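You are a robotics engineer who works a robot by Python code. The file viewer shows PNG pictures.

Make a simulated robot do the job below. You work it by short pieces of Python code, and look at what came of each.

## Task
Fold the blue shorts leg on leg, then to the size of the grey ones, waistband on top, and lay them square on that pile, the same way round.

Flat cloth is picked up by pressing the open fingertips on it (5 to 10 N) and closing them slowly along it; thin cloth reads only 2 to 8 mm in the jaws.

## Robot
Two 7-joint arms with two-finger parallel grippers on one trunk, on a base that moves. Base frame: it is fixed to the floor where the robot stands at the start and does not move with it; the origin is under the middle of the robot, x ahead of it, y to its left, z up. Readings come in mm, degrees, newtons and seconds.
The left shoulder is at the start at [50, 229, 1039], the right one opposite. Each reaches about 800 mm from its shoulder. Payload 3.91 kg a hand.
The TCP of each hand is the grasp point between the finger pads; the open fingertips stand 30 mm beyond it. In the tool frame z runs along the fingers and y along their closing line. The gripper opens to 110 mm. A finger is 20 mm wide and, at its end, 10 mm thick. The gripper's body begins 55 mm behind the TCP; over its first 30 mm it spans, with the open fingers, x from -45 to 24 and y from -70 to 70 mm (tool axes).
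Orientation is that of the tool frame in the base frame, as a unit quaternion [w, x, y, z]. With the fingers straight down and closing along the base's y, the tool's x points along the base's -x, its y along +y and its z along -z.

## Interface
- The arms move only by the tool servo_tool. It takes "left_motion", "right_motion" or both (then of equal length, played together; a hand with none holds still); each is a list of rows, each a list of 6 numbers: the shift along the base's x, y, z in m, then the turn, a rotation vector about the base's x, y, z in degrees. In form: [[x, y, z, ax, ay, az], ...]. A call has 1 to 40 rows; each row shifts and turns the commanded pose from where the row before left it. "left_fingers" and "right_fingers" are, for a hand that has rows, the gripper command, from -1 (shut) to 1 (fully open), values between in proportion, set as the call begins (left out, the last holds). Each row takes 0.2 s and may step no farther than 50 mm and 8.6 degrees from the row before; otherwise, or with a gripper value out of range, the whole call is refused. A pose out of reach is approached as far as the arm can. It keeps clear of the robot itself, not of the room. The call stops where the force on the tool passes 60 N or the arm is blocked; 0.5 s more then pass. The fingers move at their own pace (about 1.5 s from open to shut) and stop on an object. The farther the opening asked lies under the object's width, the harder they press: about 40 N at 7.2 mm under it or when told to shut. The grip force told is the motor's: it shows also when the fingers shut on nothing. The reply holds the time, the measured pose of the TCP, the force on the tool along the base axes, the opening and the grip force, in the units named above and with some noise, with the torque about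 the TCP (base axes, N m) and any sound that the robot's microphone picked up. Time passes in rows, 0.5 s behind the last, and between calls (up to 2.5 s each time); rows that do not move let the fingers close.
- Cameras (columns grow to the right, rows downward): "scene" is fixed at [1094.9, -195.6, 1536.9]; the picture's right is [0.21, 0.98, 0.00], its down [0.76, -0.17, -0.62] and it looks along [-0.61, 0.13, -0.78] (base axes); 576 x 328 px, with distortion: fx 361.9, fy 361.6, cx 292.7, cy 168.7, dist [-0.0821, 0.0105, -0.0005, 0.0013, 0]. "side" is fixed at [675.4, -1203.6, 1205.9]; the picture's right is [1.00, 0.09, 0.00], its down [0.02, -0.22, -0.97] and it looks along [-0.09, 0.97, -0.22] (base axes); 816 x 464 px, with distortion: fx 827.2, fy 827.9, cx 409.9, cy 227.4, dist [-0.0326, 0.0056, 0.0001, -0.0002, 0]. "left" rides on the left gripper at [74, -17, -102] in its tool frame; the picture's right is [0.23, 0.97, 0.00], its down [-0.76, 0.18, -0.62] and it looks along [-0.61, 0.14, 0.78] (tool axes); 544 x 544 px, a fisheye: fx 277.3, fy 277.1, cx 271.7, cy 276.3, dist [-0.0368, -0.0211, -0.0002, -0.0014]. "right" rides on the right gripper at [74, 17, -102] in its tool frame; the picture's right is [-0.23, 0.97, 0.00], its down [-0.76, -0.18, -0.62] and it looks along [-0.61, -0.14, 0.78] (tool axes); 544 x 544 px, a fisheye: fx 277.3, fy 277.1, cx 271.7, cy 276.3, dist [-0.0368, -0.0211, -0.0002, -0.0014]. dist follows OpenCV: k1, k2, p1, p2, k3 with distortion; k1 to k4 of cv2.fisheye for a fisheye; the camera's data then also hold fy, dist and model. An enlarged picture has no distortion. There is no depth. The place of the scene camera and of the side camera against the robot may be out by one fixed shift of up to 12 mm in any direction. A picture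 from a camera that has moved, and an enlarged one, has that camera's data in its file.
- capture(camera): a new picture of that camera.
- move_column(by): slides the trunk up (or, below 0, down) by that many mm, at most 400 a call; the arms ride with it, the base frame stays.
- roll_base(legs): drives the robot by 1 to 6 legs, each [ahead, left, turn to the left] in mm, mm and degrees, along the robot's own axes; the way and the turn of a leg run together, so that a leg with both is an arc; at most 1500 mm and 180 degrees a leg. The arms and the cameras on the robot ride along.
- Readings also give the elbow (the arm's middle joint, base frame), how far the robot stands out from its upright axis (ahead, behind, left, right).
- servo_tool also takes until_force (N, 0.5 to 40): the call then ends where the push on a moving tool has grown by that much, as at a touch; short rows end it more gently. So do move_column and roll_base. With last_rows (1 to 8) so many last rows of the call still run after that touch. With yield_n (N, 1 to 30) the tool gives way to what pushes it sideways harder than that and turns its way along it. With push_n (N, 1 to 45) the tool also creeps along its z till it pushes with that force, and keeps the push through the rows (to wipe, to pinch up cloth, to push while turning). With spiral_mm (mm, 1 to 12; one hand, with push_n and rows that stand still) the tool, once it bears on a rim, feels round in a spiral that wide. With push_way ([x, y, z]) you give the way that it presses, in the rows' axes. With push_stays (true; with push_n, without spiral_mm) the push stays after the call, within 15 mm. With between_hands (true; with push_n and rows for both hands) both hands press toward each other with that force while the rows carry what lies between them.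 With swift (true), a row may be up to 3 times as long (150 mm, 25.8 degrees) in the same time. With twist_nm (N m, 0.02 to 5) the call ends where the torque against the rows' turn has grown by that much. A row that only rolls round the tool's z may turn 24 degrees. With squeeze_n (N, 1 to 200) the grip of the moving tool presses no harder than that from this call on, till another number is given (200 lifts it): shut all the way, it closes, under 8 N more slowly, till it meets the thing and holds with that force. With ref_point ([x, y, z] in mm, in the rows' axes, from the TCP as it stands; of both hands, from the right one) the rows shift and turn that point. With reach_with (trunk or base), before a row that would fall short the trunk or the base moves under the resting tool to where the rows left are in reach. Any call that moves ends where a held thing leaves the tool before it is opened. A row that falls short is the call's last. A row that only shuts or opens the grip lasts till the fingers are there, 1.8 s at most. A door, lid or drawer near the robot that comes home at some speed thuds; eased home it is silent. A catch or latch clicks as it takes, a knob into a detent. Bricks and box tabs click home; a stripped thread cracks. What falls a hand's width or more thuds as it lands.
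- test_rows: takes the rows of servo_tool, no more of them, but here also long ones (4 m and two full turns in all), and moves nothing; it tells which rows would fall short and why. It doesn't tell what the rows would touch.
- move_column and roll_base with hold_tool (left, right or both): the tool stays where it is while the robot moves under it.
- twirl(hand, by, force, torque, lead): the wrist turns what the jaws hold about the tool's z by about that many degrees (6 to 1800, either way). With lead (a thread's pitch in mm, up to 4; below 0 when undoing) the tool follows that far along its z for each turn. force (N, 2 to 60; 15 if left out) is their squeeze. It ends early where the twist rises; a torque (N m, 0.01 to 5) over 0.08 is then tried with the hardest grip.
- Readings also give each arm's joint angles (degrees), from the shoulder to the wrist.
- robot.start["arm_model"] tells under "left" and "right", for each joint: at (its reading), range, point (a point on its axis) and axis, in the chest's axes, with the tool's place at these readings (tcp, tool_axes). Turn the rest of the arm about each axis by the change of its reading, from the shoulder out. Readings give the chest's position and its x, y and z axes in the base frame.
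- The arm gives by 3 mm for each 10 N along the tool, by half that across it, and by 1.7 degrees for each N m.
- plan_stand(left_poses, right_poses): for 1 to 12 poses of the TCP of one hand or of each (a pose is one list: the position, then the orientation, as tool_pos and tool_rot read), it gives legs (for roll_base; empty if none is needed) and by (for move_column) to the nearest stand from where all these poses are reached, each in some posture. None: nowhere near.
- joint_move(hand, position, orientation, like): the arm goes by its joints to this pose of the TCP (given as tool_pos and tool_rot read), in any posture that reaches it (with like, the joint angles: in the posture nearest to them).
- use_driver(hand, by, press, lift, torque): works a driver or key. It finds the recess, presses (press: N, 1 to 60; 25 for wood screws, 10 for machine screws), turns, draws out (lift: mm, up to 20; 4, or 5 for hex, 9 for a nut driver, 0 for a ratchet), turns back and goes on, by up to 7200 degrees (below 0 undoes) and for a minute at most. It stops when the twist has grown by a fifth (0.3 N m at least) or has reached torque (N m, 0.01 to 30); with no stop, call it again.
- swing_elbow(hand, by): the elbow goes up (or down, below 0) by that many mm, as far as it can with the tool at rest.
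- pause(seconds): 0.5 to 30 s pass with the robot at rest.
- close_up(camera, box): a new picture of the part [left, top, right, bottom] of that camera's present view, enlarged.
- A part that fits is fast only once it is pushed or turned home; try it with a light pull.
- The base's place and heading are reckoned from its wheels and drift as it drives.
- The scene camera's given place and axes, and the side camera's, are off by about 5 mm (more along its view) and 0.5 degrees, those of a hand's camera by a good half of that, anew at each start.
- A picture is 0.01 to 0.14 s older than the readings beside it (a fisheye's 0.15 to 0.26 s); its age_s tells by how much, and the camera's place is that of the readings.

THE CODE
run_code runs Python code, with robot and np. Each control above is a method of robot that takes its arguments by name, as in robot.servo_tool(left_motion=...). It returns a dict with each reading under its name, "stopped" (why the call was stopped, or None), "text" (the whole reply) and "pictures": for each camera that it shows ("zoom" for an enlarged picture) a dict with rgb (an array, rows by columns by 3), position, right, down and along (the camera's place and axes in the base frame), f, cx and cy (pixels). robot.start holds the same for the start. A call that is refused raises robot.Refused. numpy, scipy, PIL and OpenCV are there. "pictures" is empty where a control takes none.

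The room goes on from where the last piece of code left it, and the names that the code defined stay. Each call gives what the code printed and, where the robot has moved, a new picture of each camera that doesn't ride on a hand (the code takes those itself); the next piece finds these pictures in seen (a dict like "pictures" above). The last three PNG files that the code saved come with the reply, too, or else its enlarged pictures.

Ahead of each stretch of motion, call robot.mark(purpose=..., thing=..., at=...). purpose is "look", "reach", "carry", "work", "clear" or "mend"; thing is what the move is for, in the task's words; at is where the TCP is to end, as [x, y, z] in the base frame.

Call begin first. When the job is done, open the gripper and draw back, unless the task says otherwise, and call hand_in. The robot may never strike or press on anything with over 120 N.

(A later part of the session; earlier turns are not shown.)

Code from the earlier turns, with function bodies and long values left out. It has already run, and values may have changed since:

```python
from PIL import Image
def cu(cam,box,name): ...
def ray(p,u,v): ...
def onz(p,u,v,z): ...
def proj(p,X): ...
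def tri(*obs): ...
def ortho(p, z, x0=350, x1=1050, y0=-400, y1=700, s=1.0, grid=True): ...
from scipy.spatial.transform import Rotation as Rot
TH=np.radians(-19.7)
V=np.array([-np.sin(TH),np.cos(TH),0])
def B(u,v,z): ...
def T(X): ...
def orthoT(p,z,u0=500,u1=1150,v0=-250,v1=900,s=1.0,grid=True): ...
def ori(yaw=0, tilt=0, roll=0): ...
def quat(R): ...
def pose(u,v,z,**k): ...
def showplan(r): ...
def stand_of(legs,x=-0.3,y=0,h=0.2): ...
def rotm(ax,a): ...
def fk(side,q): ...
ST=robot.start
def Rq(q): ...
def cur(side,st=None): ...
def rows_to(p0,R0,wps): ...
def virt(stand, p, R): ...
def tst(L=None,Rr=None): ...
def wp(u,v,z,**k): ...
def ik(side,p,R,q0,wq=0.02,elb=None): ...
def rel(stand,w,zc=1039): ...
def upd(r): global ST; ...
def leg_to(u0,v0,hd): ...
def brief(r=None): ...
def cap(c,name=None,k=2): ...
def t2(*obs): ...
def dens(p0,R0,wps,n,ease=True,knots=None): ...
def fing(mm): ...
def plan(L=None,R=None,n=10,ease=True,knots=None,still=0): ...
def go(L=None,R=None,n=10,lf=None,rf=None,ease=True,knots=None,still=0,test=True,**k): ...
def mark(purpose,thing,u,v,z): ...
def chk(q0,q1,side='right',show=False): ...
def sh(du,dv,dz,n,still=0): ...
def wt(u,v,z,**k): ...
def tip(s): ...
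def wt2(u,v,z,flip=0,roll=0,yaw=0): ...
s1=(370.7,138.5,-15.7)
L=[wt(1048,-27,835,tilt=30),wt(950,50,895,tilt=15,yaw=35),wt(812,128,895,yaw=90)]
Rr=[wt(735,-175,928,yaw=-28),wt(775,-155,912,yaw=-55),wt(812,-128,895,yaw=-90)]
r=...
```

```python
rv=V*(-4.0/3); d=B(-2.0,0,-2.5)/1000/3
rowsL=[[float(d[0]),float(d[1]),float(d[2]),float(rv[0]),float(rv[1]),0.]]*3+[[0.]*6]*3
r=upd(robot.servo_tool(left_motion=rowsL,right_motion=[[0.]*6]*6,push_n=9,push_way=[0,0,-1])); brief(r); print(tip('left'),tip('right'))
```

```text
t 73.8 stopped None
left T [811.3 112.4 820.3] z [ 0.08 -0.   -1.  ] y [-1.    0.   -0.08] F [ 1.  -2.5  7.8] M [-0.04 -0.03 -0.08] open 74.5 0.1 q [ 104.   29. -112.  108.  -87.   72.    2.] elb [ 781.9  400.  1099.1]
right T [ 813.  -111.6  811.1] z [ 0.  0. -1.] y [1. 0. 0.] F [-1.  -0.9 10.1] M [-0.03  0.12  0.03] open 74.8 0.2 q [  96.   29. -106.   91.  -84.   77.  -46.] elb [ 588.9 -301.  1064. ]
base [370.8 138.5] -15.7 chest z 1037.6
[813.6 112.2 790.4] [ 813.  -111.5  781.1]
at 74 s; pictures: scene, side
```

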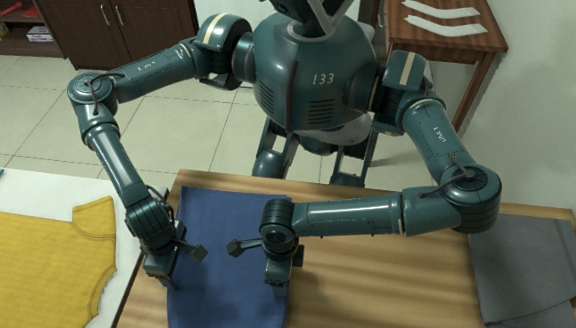

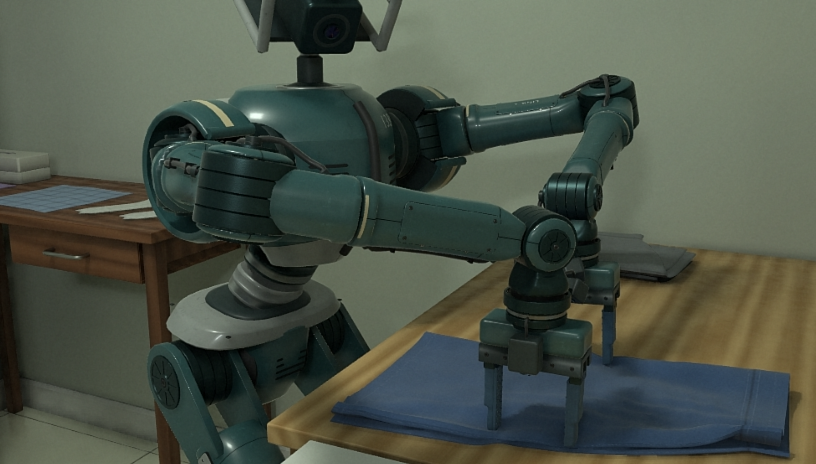

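```python
mark('work','blue shorts, cross fold',813,112,820)
for o in (60,45):
    r=upd(robot.servo_tool(left_motion=[[0.]*6]*2,right_motion=[[0.]*6]*2,left_fingers=fing(o),right_fingers=fing(o),push_n=9,push_way=[0,0,-1])); brief(r)
p=cu('side',[440,370,640,464],'s_a')
L20=cap('left','L20'); R20=cap('right','R20')
```

```text
t 74.7 stopped None
left T [810.1 112.8 819.3] z [ 0.07 -0.01 -1.  ] y [-1.    0.   -0.07] F [-0.5 -0.8  8.5] M [-0.06  0.16 -0.07] open 58.9 1.0 q [ 104.   29. -112.  108.  -86.   72.    2.] elb [ 782.4  401.2 1097.9]
right T [ 812.9 -111.1  811.2] z [ 0.    0.01 -1.  ] y [1. 0. 0.] F [-1.   0.4  9.7] M [0.01 0.13 0.02] open 58.9 2.2 q [  96.   30. -106.   91.  -84.   77.  -46.] elb [ 587.9 -301.5 1064. ]
base [370.8 138.5] -15.7 chest z 1037.6
t 75.9 stopped None
left T [810.8 112.8 818.6] z [ 0.07 -0.01 -1.  ] y [-1.    0.01 -0.07] F [-1.3  0.8  9.6] M [-0.01  0.06 -0.05] open 44.4 1.6 q [ 104.   29. -112.  107.  -86.   72.    2.] elb [ 782.8  400.4 1097.9]
right T [ 812.7 -111.   811.2] z [ 0. -0. -1.] y [1. 0. 0.] F [-0.9  0.8  9. ] M [ 0.03  0.1  -0.01] open 43.8 1.8 q [  96.   30. -106.   91.  -84.   77.  -46.] elb [ 587.9 -301.5 1064. ]
base [370.8 138.5] -15.7 chest z 1037.6
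s_a {'position': array([  675.4, -1203.6,  1205.9]), 'right': array([0.9957, 0.093 , 0.    ]), 'down': array([ 0.0209, -0.2233, -0.9745]), 'along': array([-0.0906,  0.9703, -0.2243]), 'f': 3354.0, 'cx': -122.2, 'cy': -520.7, 'age_s': 0.034, 'rgb': (459, 816, 3)}
at 76 s; pictures: scene, side, s_a.png, L20.png, R20.png
```

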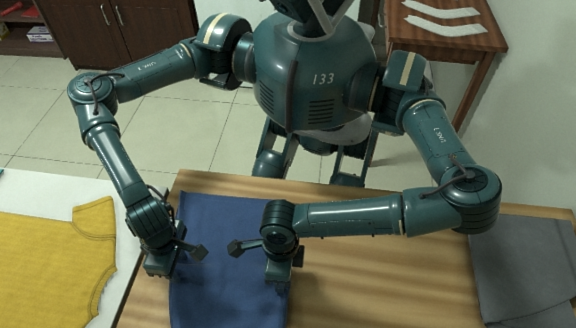

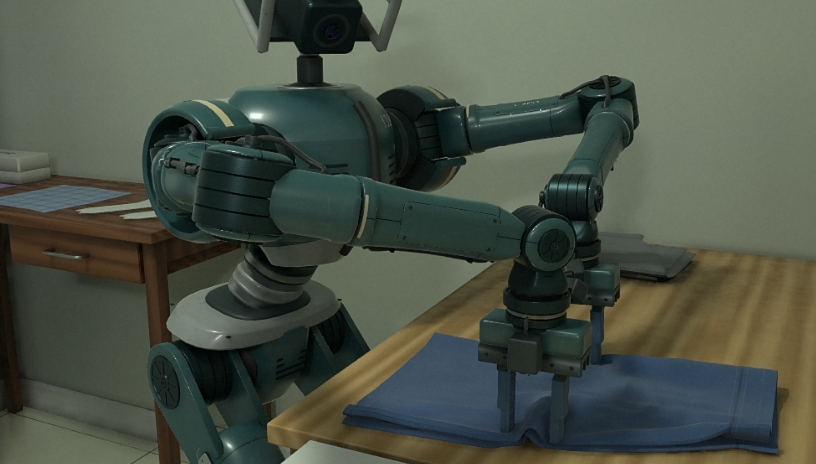

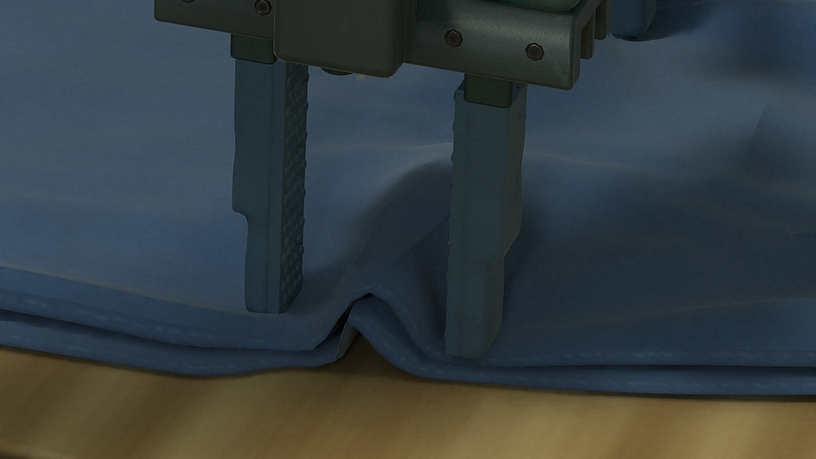

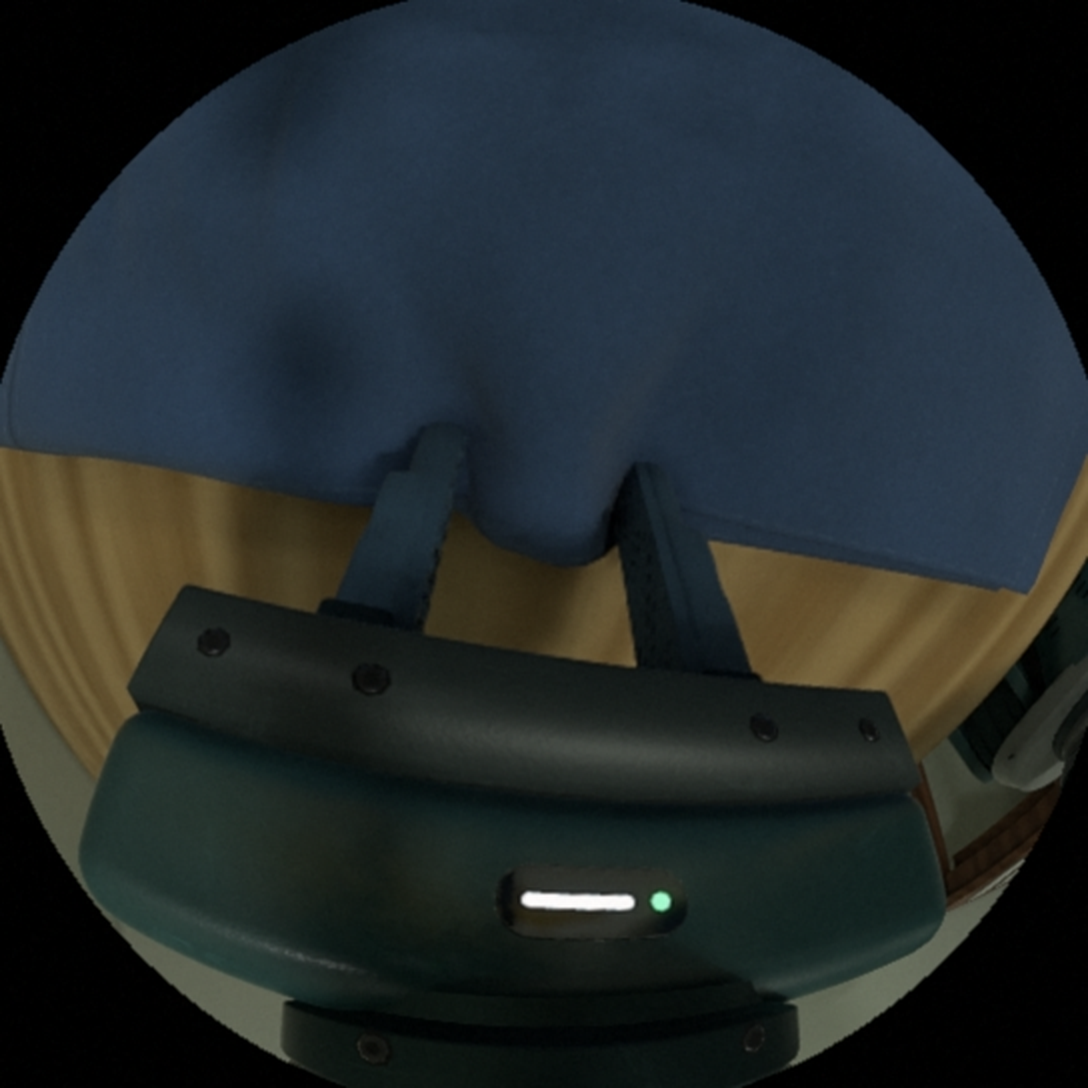

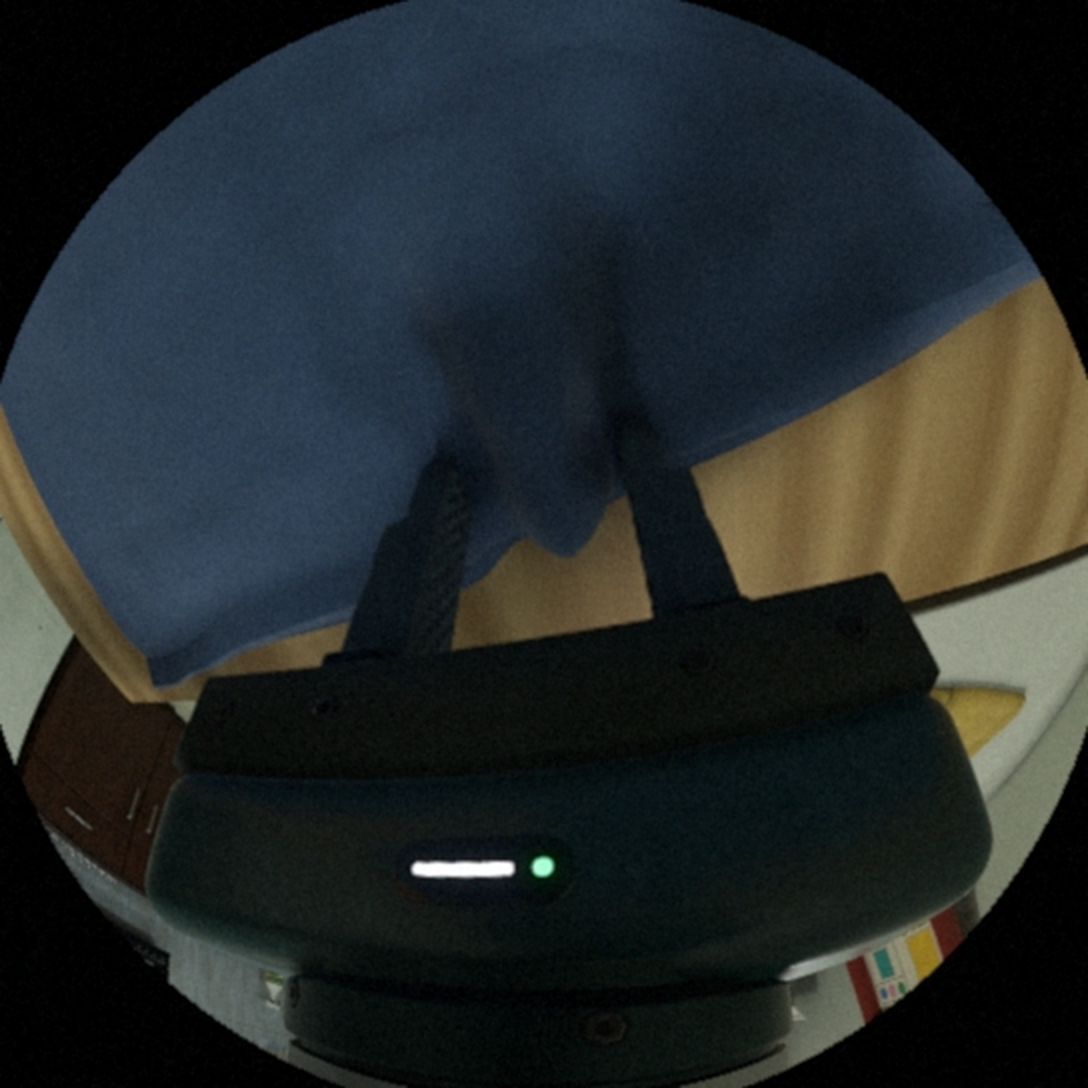

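```python
for o,n in ((28,2),(0,5)):
    r=upd(robot.servo_tool(left_motion=[[0.]*6]*n,right_motion=[[0.]*6]*n,left_fingers=fing(o),right_fingers=fing(o),push_n=8,push_way=[0,0,-1])); brief(r)
p=cu('side',[440,370,640,464],'s_a')
L21=cap('left','L21'); R21=cap('right','R21')
print(tip('left'),tip('right'))
```

```text
t 77.7 stopped None
left T [811.  113.2 818.7] z [ 0.07 -0.   -1.  ] y [-1.    0.   -0.07] F [-0.6 -0.8  7.7] M [-0.02 -0.07 -0.01] open 28.4 0.1 q [ 104.   29. -112.  108.  -87.   72.    2.] elb [ 782.8  400.4 1097.9]
right T [ 813.2 -111.1  811.5] z [ 0.  0. -1.] y [1. 0. 0.] F [-0.1  1.   7. ] M [ 0.09  0.02 -0.02] open 26.1 1.5 q [  96.   29. -106.   91.  -84.   77.  -46.] elb [ 588.9 -301.2 1064. ]
base [370.8 138.5] -15.7 chest z 1037.5
t 79.5 stopped None
left T [811.7 112.4 819.1] z [ 0.07 -0.   -1.  ] y [-1.   -0.   -0.07] F [ 0.8 -1.   8.8] M [ 0.01 -0.11 -0.01] open 7.5 36.9 q [ 104.   29. -112.  107.  -87.   72.    2.] elb [ 782.3  399.1 1098. ]
right T [ 813.6 -111.1  811.5] z [ 0.01  0.   -1.  ] y [1.   0.   0.01] F [-0.7  0.9  7.4] M [ 0.03 -0.01 -0.02] open 10.1 39.3 q [  96.   29. -106.   91.  -84.   77.  -46.] elb [ 588.9 -301.2 1064. ]
base [370.7 138.5] -15.7 chest z 1037.6
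s_a {'position': array([  675.4, -1203.6,  1205.9]), 'right': array([0.9957, 0.093 , 0.    ]), 'down': array([ 0.0209, -0.2233, -0.9745]), 'along': array([-0.0906,  0.9703, -0.2243]), 'f': 3354.0, 'cx': -122.2, 'cy': -520.7, 'age_s': 0.039, 'rgb': (459, 816, 3)}
[813.9 112.3 789.2] [ 813.8 -111.1  781.5]
at 80 s; pictures: scene, side, s_a.png, L21.png, R21.png
```

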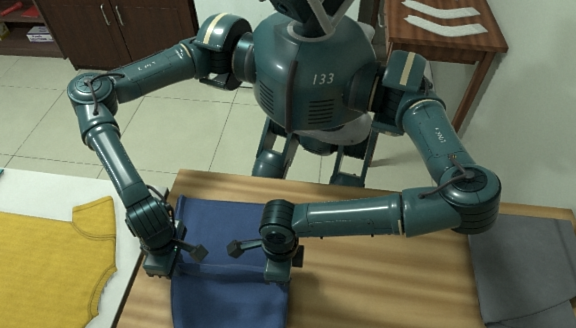

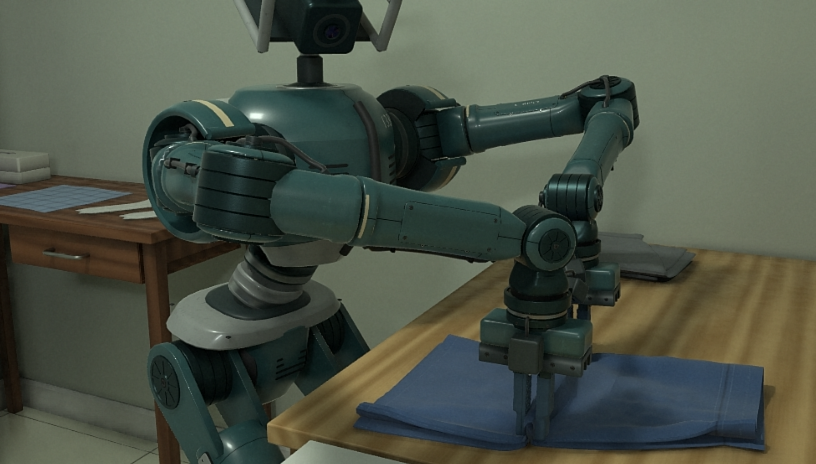

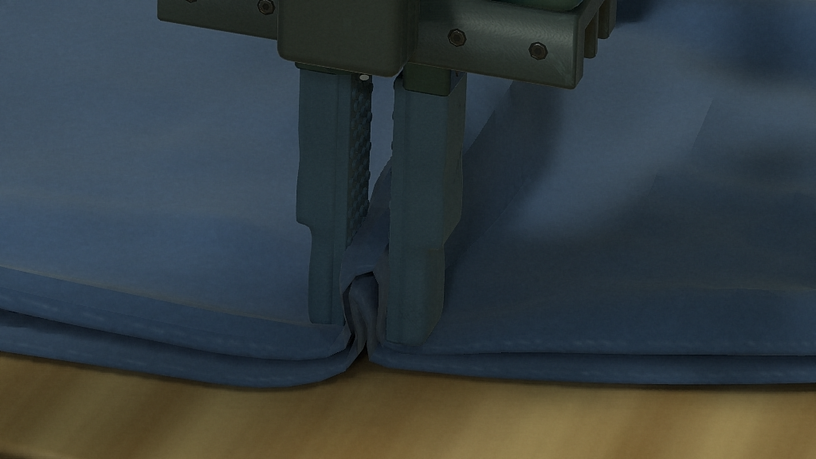

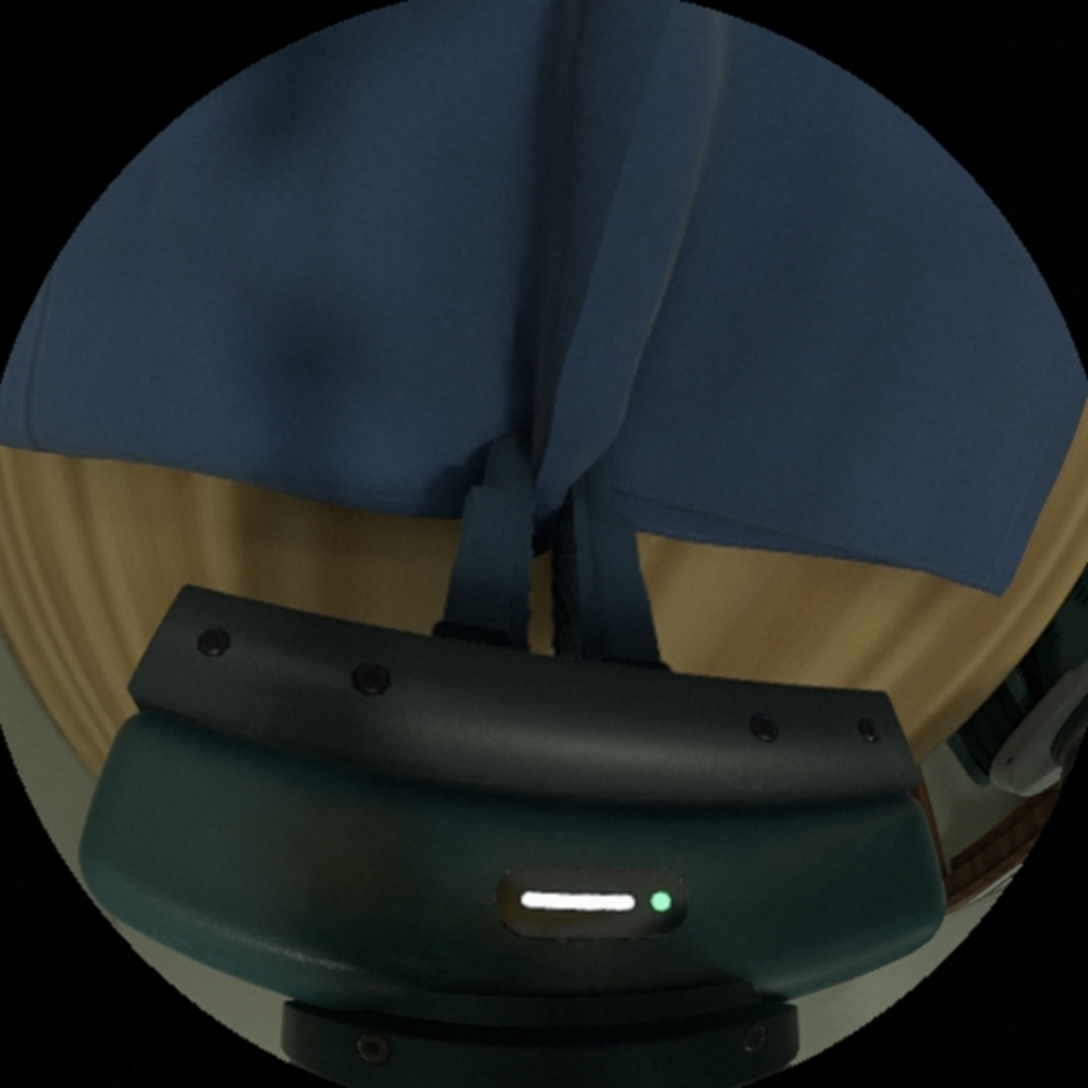

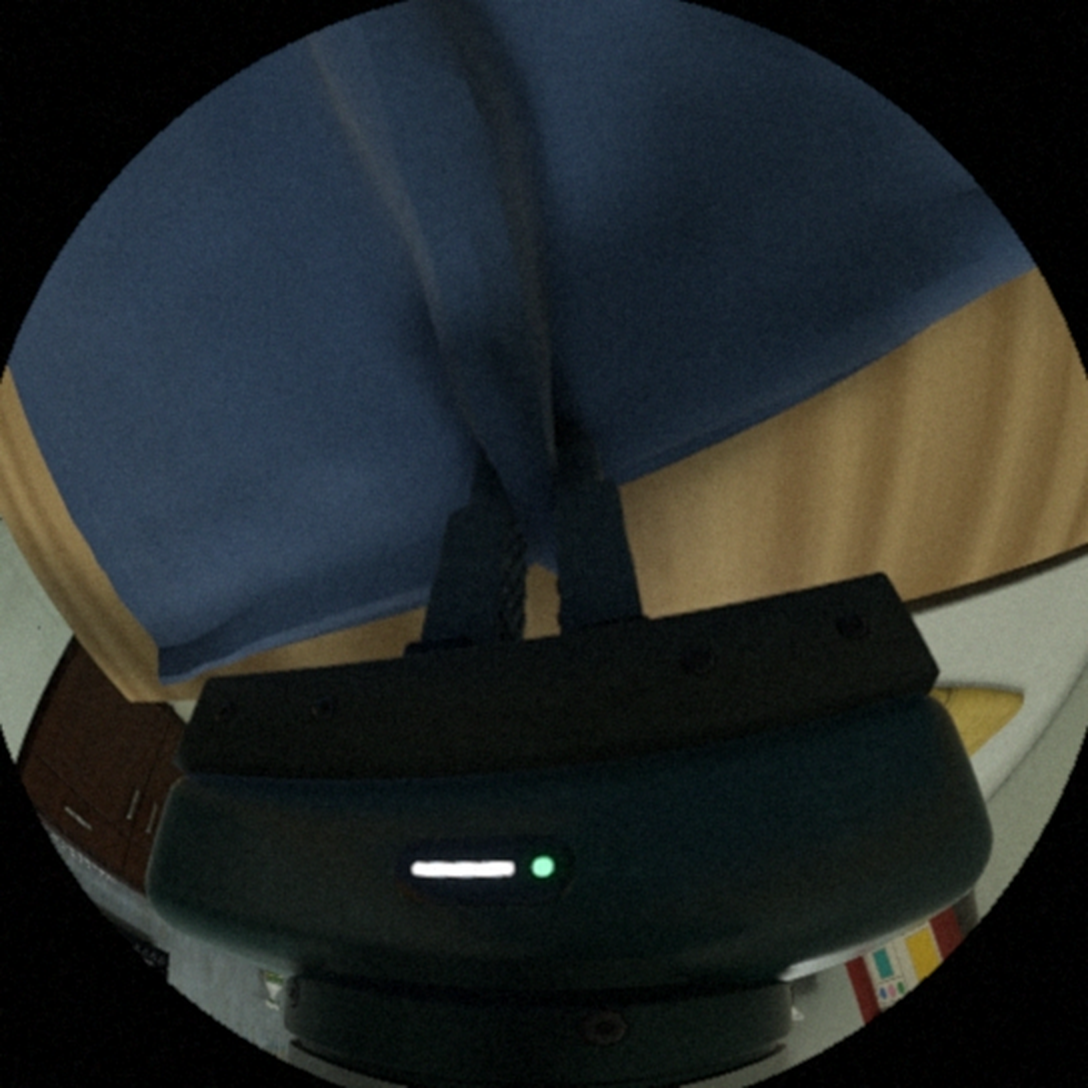

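```python
def laypath(rl,zoff=0):
    L=[wt2(618,700,1085-zoff,180,rl*0.6),wt2(618,790,1062-zoff,180,rl),wt2(618,730,998-zoff,180,rl),wt2(618,670,938-zoff,180,rl),wt2(618,610,878-zoff,180,rl),wt2(618,560,828-zoff,180,rl),wt2(618,520,830-zoff,180,rl),wt2(618,490,880-zoff,180,rl-10)]
    R=[wt2(841.5,*T(w[0]+30*w[1].as_matrix()[:,2])[1:]-np.array([0,6]),0,a) for w,a in zip(L,[rl*0.6]+[rl]*6+[rl-10])]
    return L,R
lift=([wt(813,112,1085,yaw=90)],[wt(813,-111.5,1079,yaw=-90)])
print(tst(*lift)['text'])
for rl in (45,52):
  for s2 in [(335,240,45),(335,270,50),(335,240,55),(335,280,60),(335,220,60),(335,300,45)]:
    L,Rr=laypath(rl)
    t=tst(lift[0]+[virt(s2,*w) for w in L],lift[1]+[virt(s2,*w) for w in Rr])['text']
    print(rl,s2,t[:330].replace('with reach_with the robot looks for a place from which the rows are in reach',''))
```

```text
every row is in reach
45 (335, 240, 45) right hand would fall short: row 2, 3 (row 2: joint 4 at its end (1 is at the shoulder); short by 17.0 mm and 3.0 degrees; another posture of the arm reaches the last pose; )
45 (335, 270, 50) every row is in reach
45 (335, 240, 55) every row is in reach
45 (335, 280, 60) left hand would fall short: row 8, 9 (row 8: joint 2, 6 at its end (1 is at the shoulder); short by 19.0 mm and 0.0 degrees; no clear posture reaches the last pose from here; it does with the base -71.0 mm ahead and -71.0 to the left; it does with the tool turned by [-12.0, 1.0, -9.0] degrees about the base axes; with reach_with
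45 (335, 220, 60) every row is in reach
45 (335, 300, 45) every row is in reach
52 (335, 240, 45) every row is in reach
52 (335, 270, 50) every row is in reach
52 (335, 240, 55) every row is in reach
52 (335, 280, 60) left hand would fall short: row 7, 8, 9 (row 7: joint 2, 6 at its end (1 is at the shoulder); short by 7.0 mm and 0.0 degrees; no clear posture reaches the last pose from here; it does with the base -71.0 mm ahead and -71.0 to the left; it does with the tool turned by [-7.0, 11.0, -7.0] degrees about the base axes; with reach_wi
52 (335, 220, 60) every row is in reach
52 (335, 300, 45) every row is in reach
at 80 s; pictures: scene, side
```

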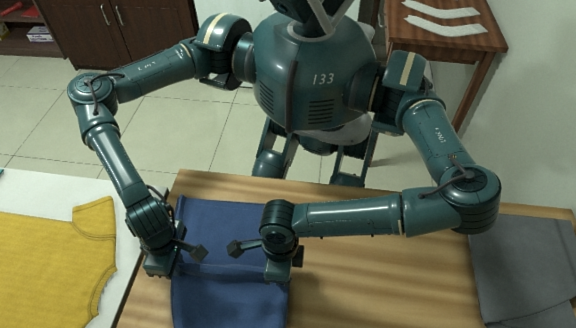

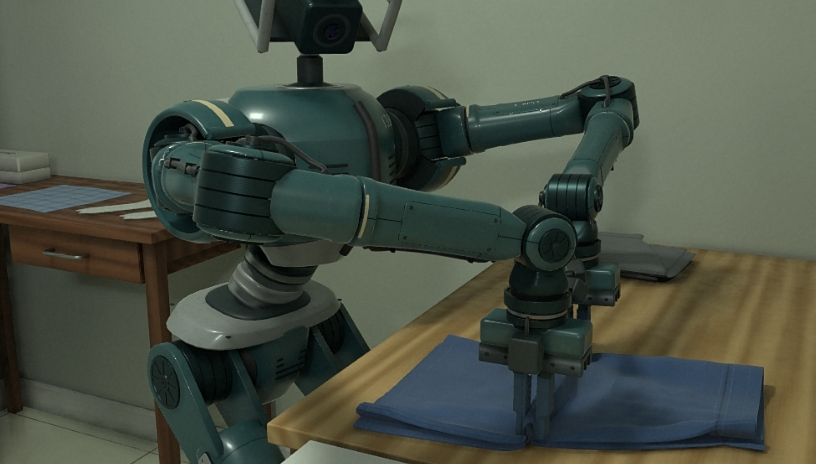

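```python
mark('work','blue shorts, cross fold',813,112,1110)
r=go([wt(813,112,1080,yaw=90)],[wt(813,-111.5,1074,yaw=-90)],18)
L22=cap('left','L22'); R22=cap('right','R22')
p=cu('side',[400,100,700,400],'s_a')
```

```text
t 83.6 stopped None
left T [ 813.1  112.9 1107.1] z [-0.  0. -1.] y [-1.  0.  0.] F [-0.2 -0.2 -1.3] M [-0.02 -0.04 -0.01] open 6.7 32.8 q [127.  25. -94.  84. -57. 105. -12.] elb [ 736.6  390.  1211. ]
right T [ 813.4 -111.4 1099.4] z [ 0. -0. -1.] y [ 1. -0.  0.] F [-0.3  0.8 -1.6] M [-0.05 -0.05  0.  ] open 9.9 38.1 q [124.  22. -96.  71. -63. 106. -55.] elb [ 568.4 -258.5 1197.9]
base [370.8 138.5] -15.7 chest z 1037.6
left joints allow a turn about the tool's z of : [160.0, -210.0]
right joints allow a turn about the tool's z of : [250.0, -120.0]
s_a {'position': array([  675.4, -1203.6,  1205.9]), 'right': array([0.9957, 0.093 , 0.    ]), 'down': array([ 0.0209, -0.2233, -0.9745]), 'along': array([-0.0906,  0.9703, -0.2243]), 'f': 1260.0, 'cx': 193.3, 'cy': 194.7, 'age_s': 0.028, 'rgb': (459, 816, 3)}
at 85 s; pictures: scene, side, L22.png, R22.png, s_a.png
```

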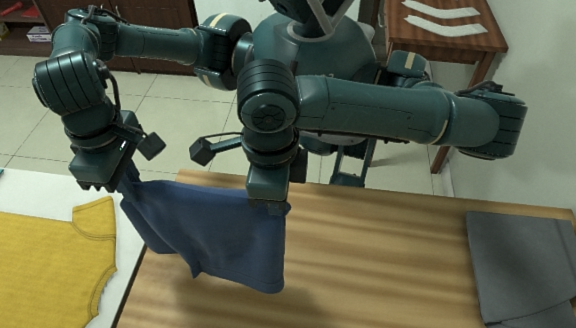

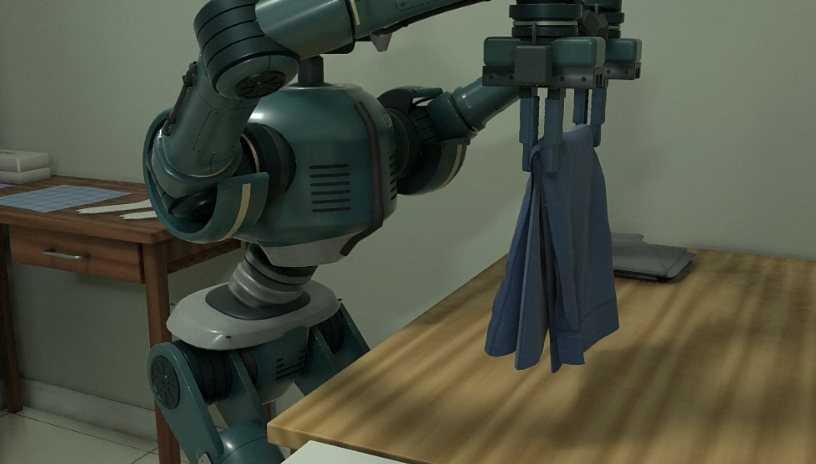

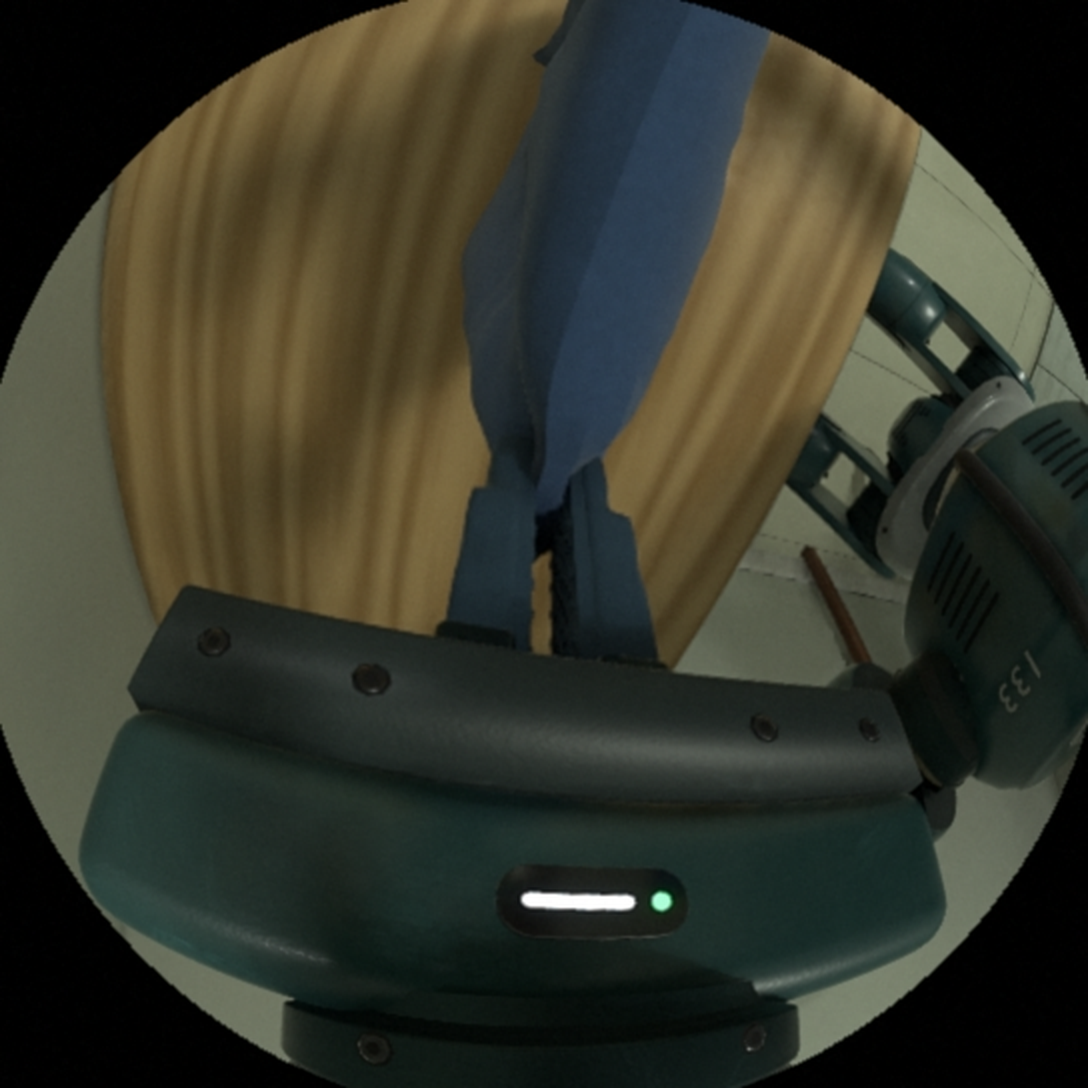

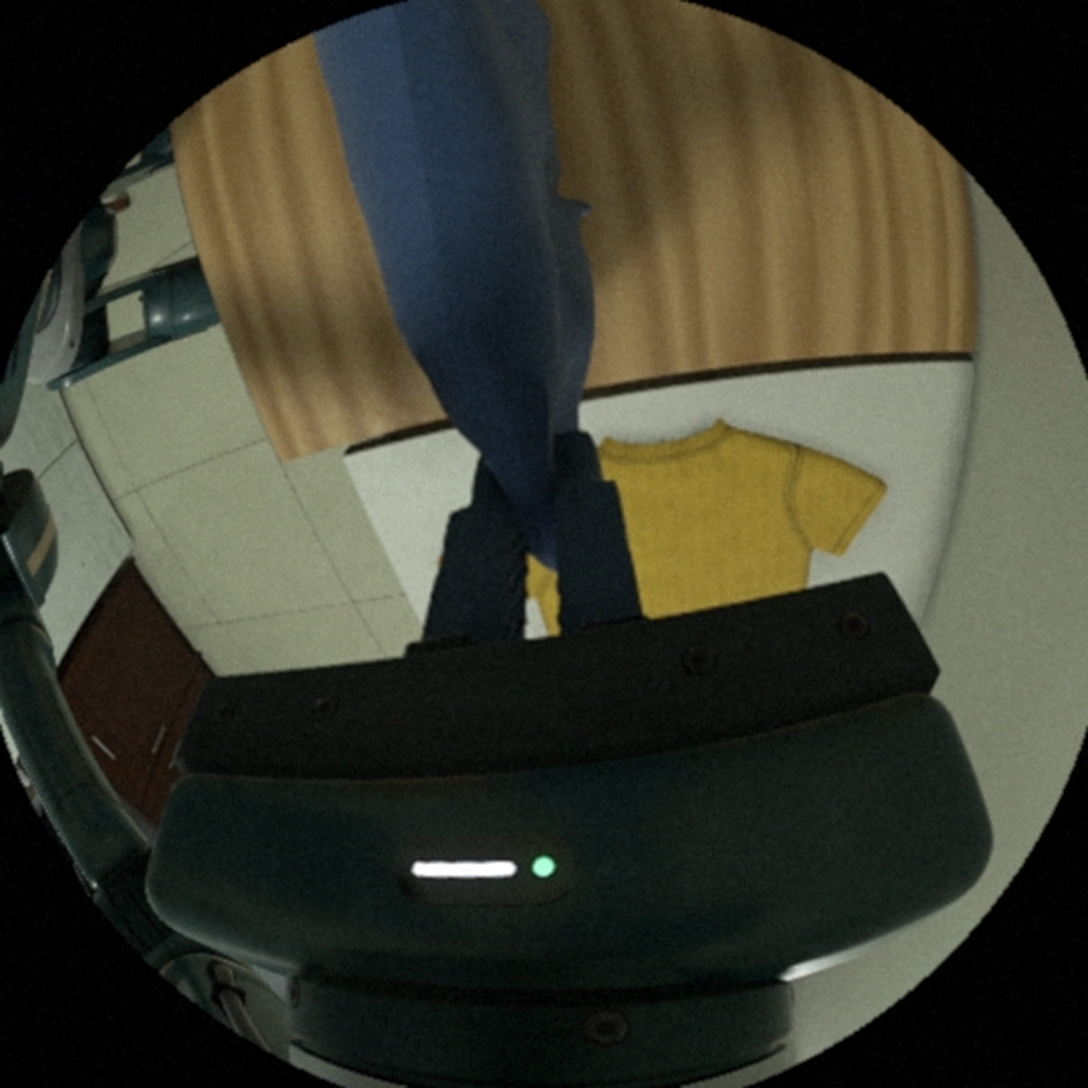

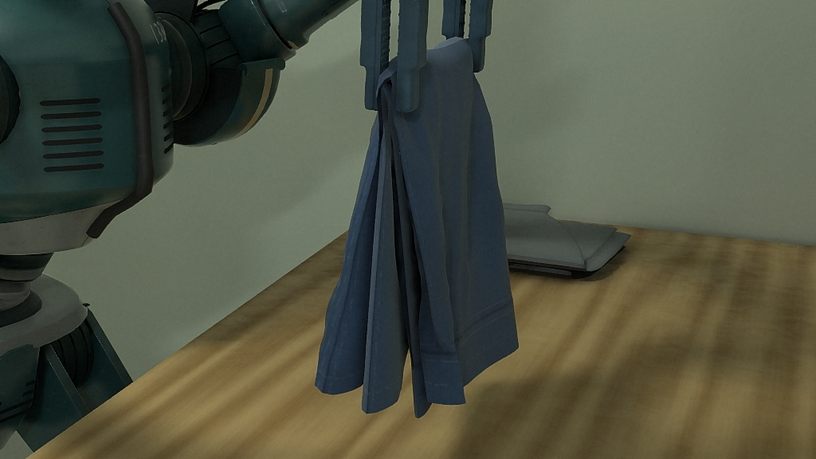

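```python
mark('carry','blue shorts, to the grey pile',540,645,1107)
r=upd(robot.roll_base(legs=[leg_to(335,255,49)])); brief(r)
L23=cap('left','L23'); R23=cap('right','R23')
Image.fromarray(np.hstack([orthoT(L23,808,500,1000,450,900,1.4),orthoT(R23,802,500,1000,450,900,1.4)])).save('o1.png')
```

```text
t 88.5 stopped None
left T [ 544.5  647.8 1105.8] z [-0.01 -0.   -1.  ] y [-0.42 -0.91  0.01] F [ 0.4 -0.2 -1.5] M [-0.03 -0.04 -0.07] open 6.4 31.1 q [127.  25. -94.  84. -57. 105. -12.] elb [ 261.   694.7 1211. ]
right T [ 748.7  553.9 1099.2] z [ 0. -0. -1.] y [ 0.42  0.91 -0.  ] F [-1.   0.4 -1.2] M [ 0.01 -0.01 -0.07] open 7.5 29.5 q [123.  22. -96.  71. -63. 106. -55.] elb [ 779.   269.4 1198.1]
base [336.6 257.7] 49.3 chest z 1037.8
at 89 s; pictures: scene, side, L23.png, R23.png, o1.png
```

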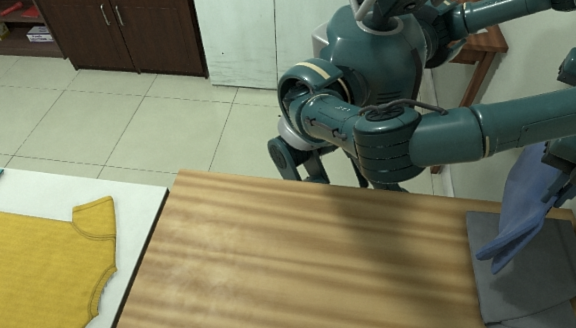

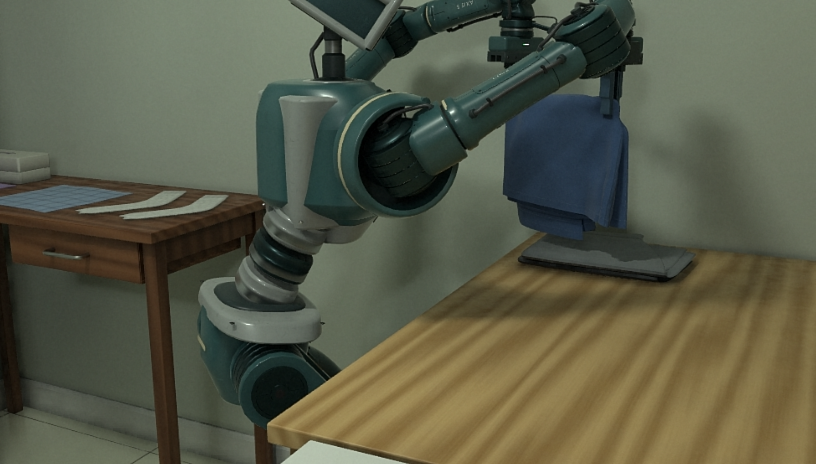

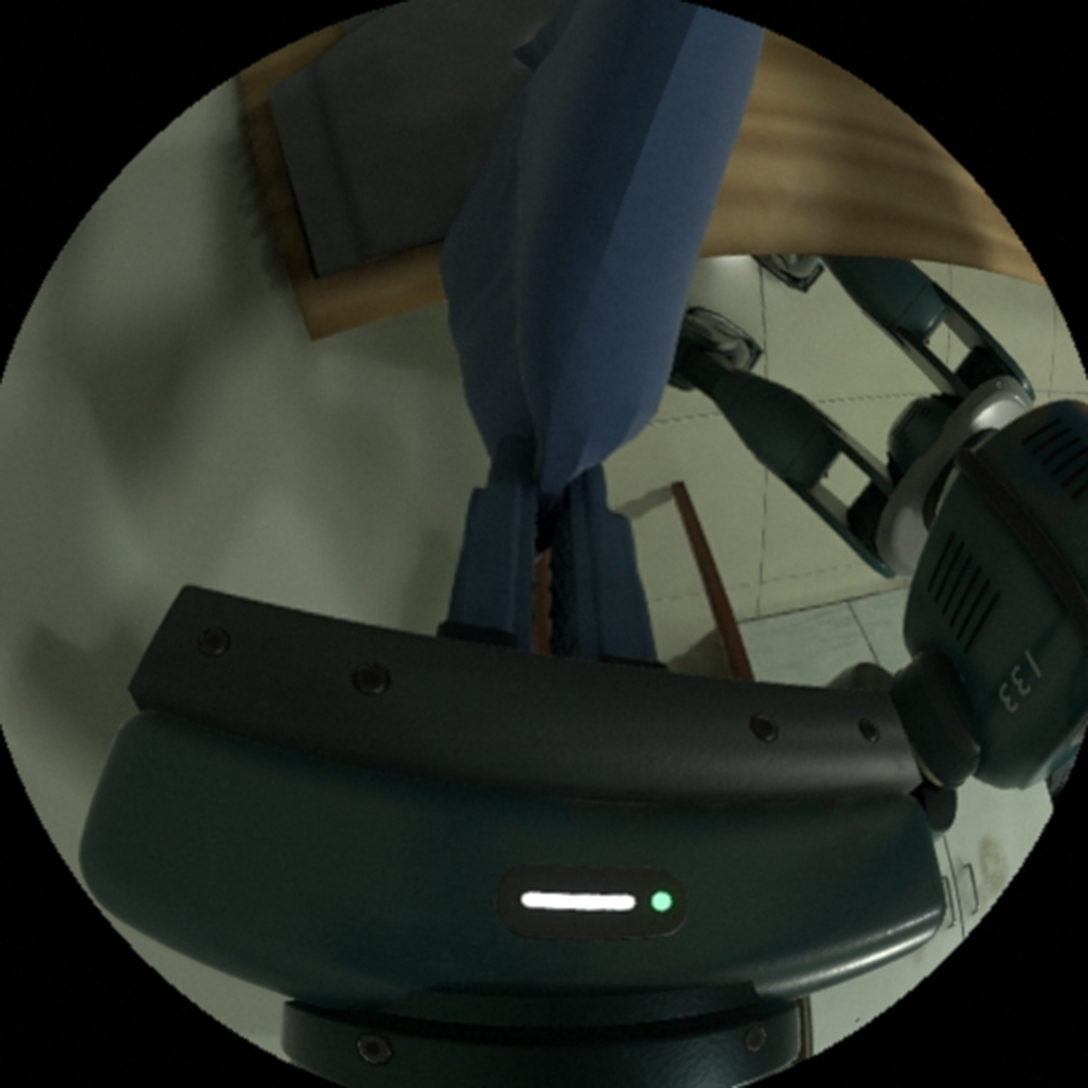

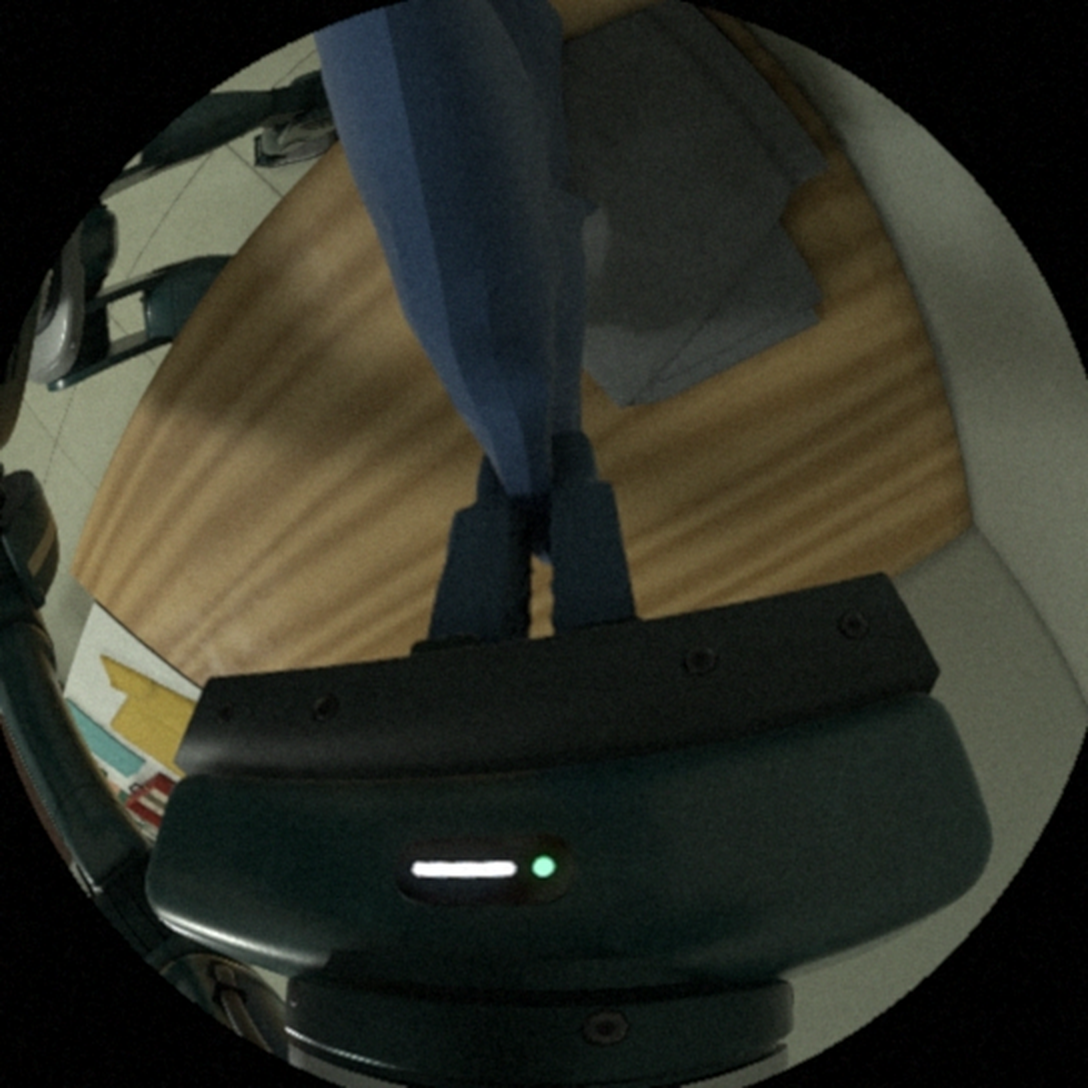

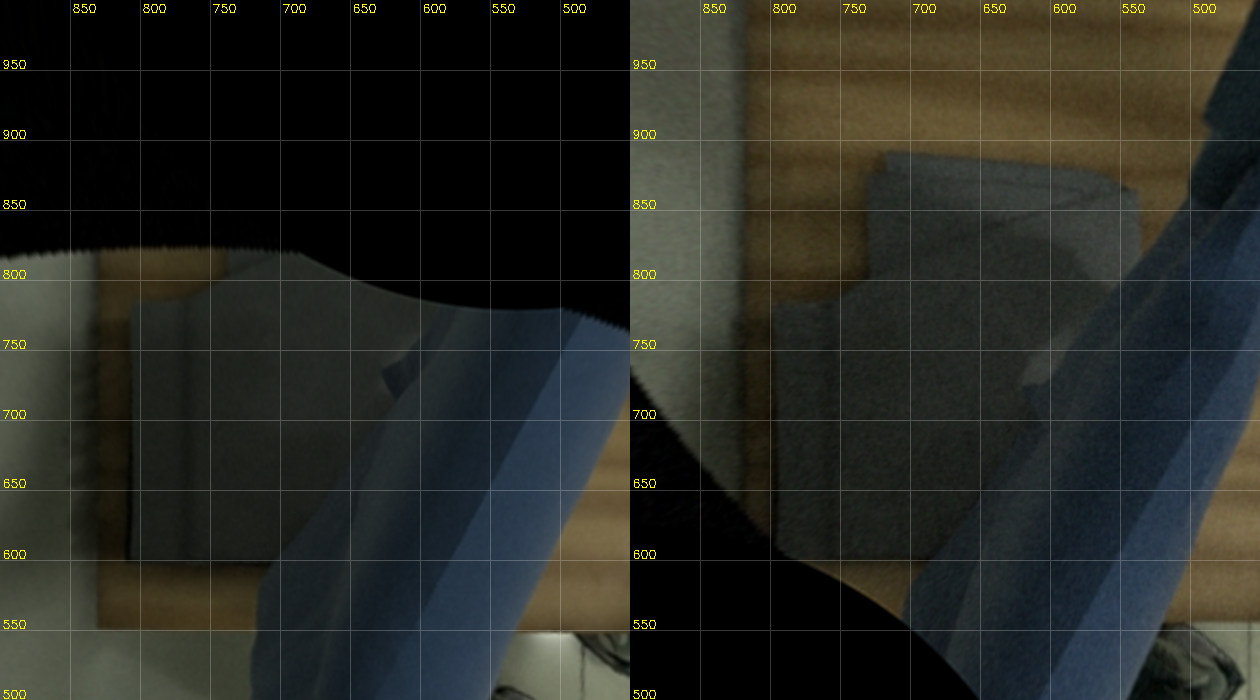

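```python
p=cu('side',[480,70,660,260],'s_a')
a=cu('right',[220,190,330,320],'r_a')
b=cu('left',[220,190,330,320],'l_a')
```

```text
s_a {'position': array([  675.4, -1203.6,  1205.9]), 'right': array([0.9957, 0.093 , 0.    ]), 'down': array([ 0.0209, -0.2233, -0.9745]), 'along': array([-0.0906,  0.9703, -0.2243]), 'f': 1992.1, 'cx': 21.0, 'cy': 380.3, 'age_s': 0.048, 'rgb': (459, 816, 3)}
r_a {'position': array([ 851.7,  331.5, 1202.4]), 'right': array([ 0.8487,  0.5289, -0.001 ]), 'down': array([ 0.4135, -0.6623,  0.6248]), 'along': array([ 0.3297, -0.5307, -0.7808]), 'f': 1107.7, 'cx': 257.5, 'cy': 364.5, 'age_s': 0.217, 'rgb': (544, 544, 3)}
l_a {'position': array([ 797.2,  386.4, 1208.4]), 'right': array([-0.5248, -0.8512,  0.0051]), 'down': array([-0.6608,  0.4112,  0.6278]), 'along': array([-0.5365,  0.3262, -0.7784]), 'f': 1107.7, 'cx': 257.5, 'cy': 364.5, 'age_s': 0.233, 'rgb': (544, 544, 3)}
at 89 s; pictures: s_a.png, r_a.png, l_a.png
```

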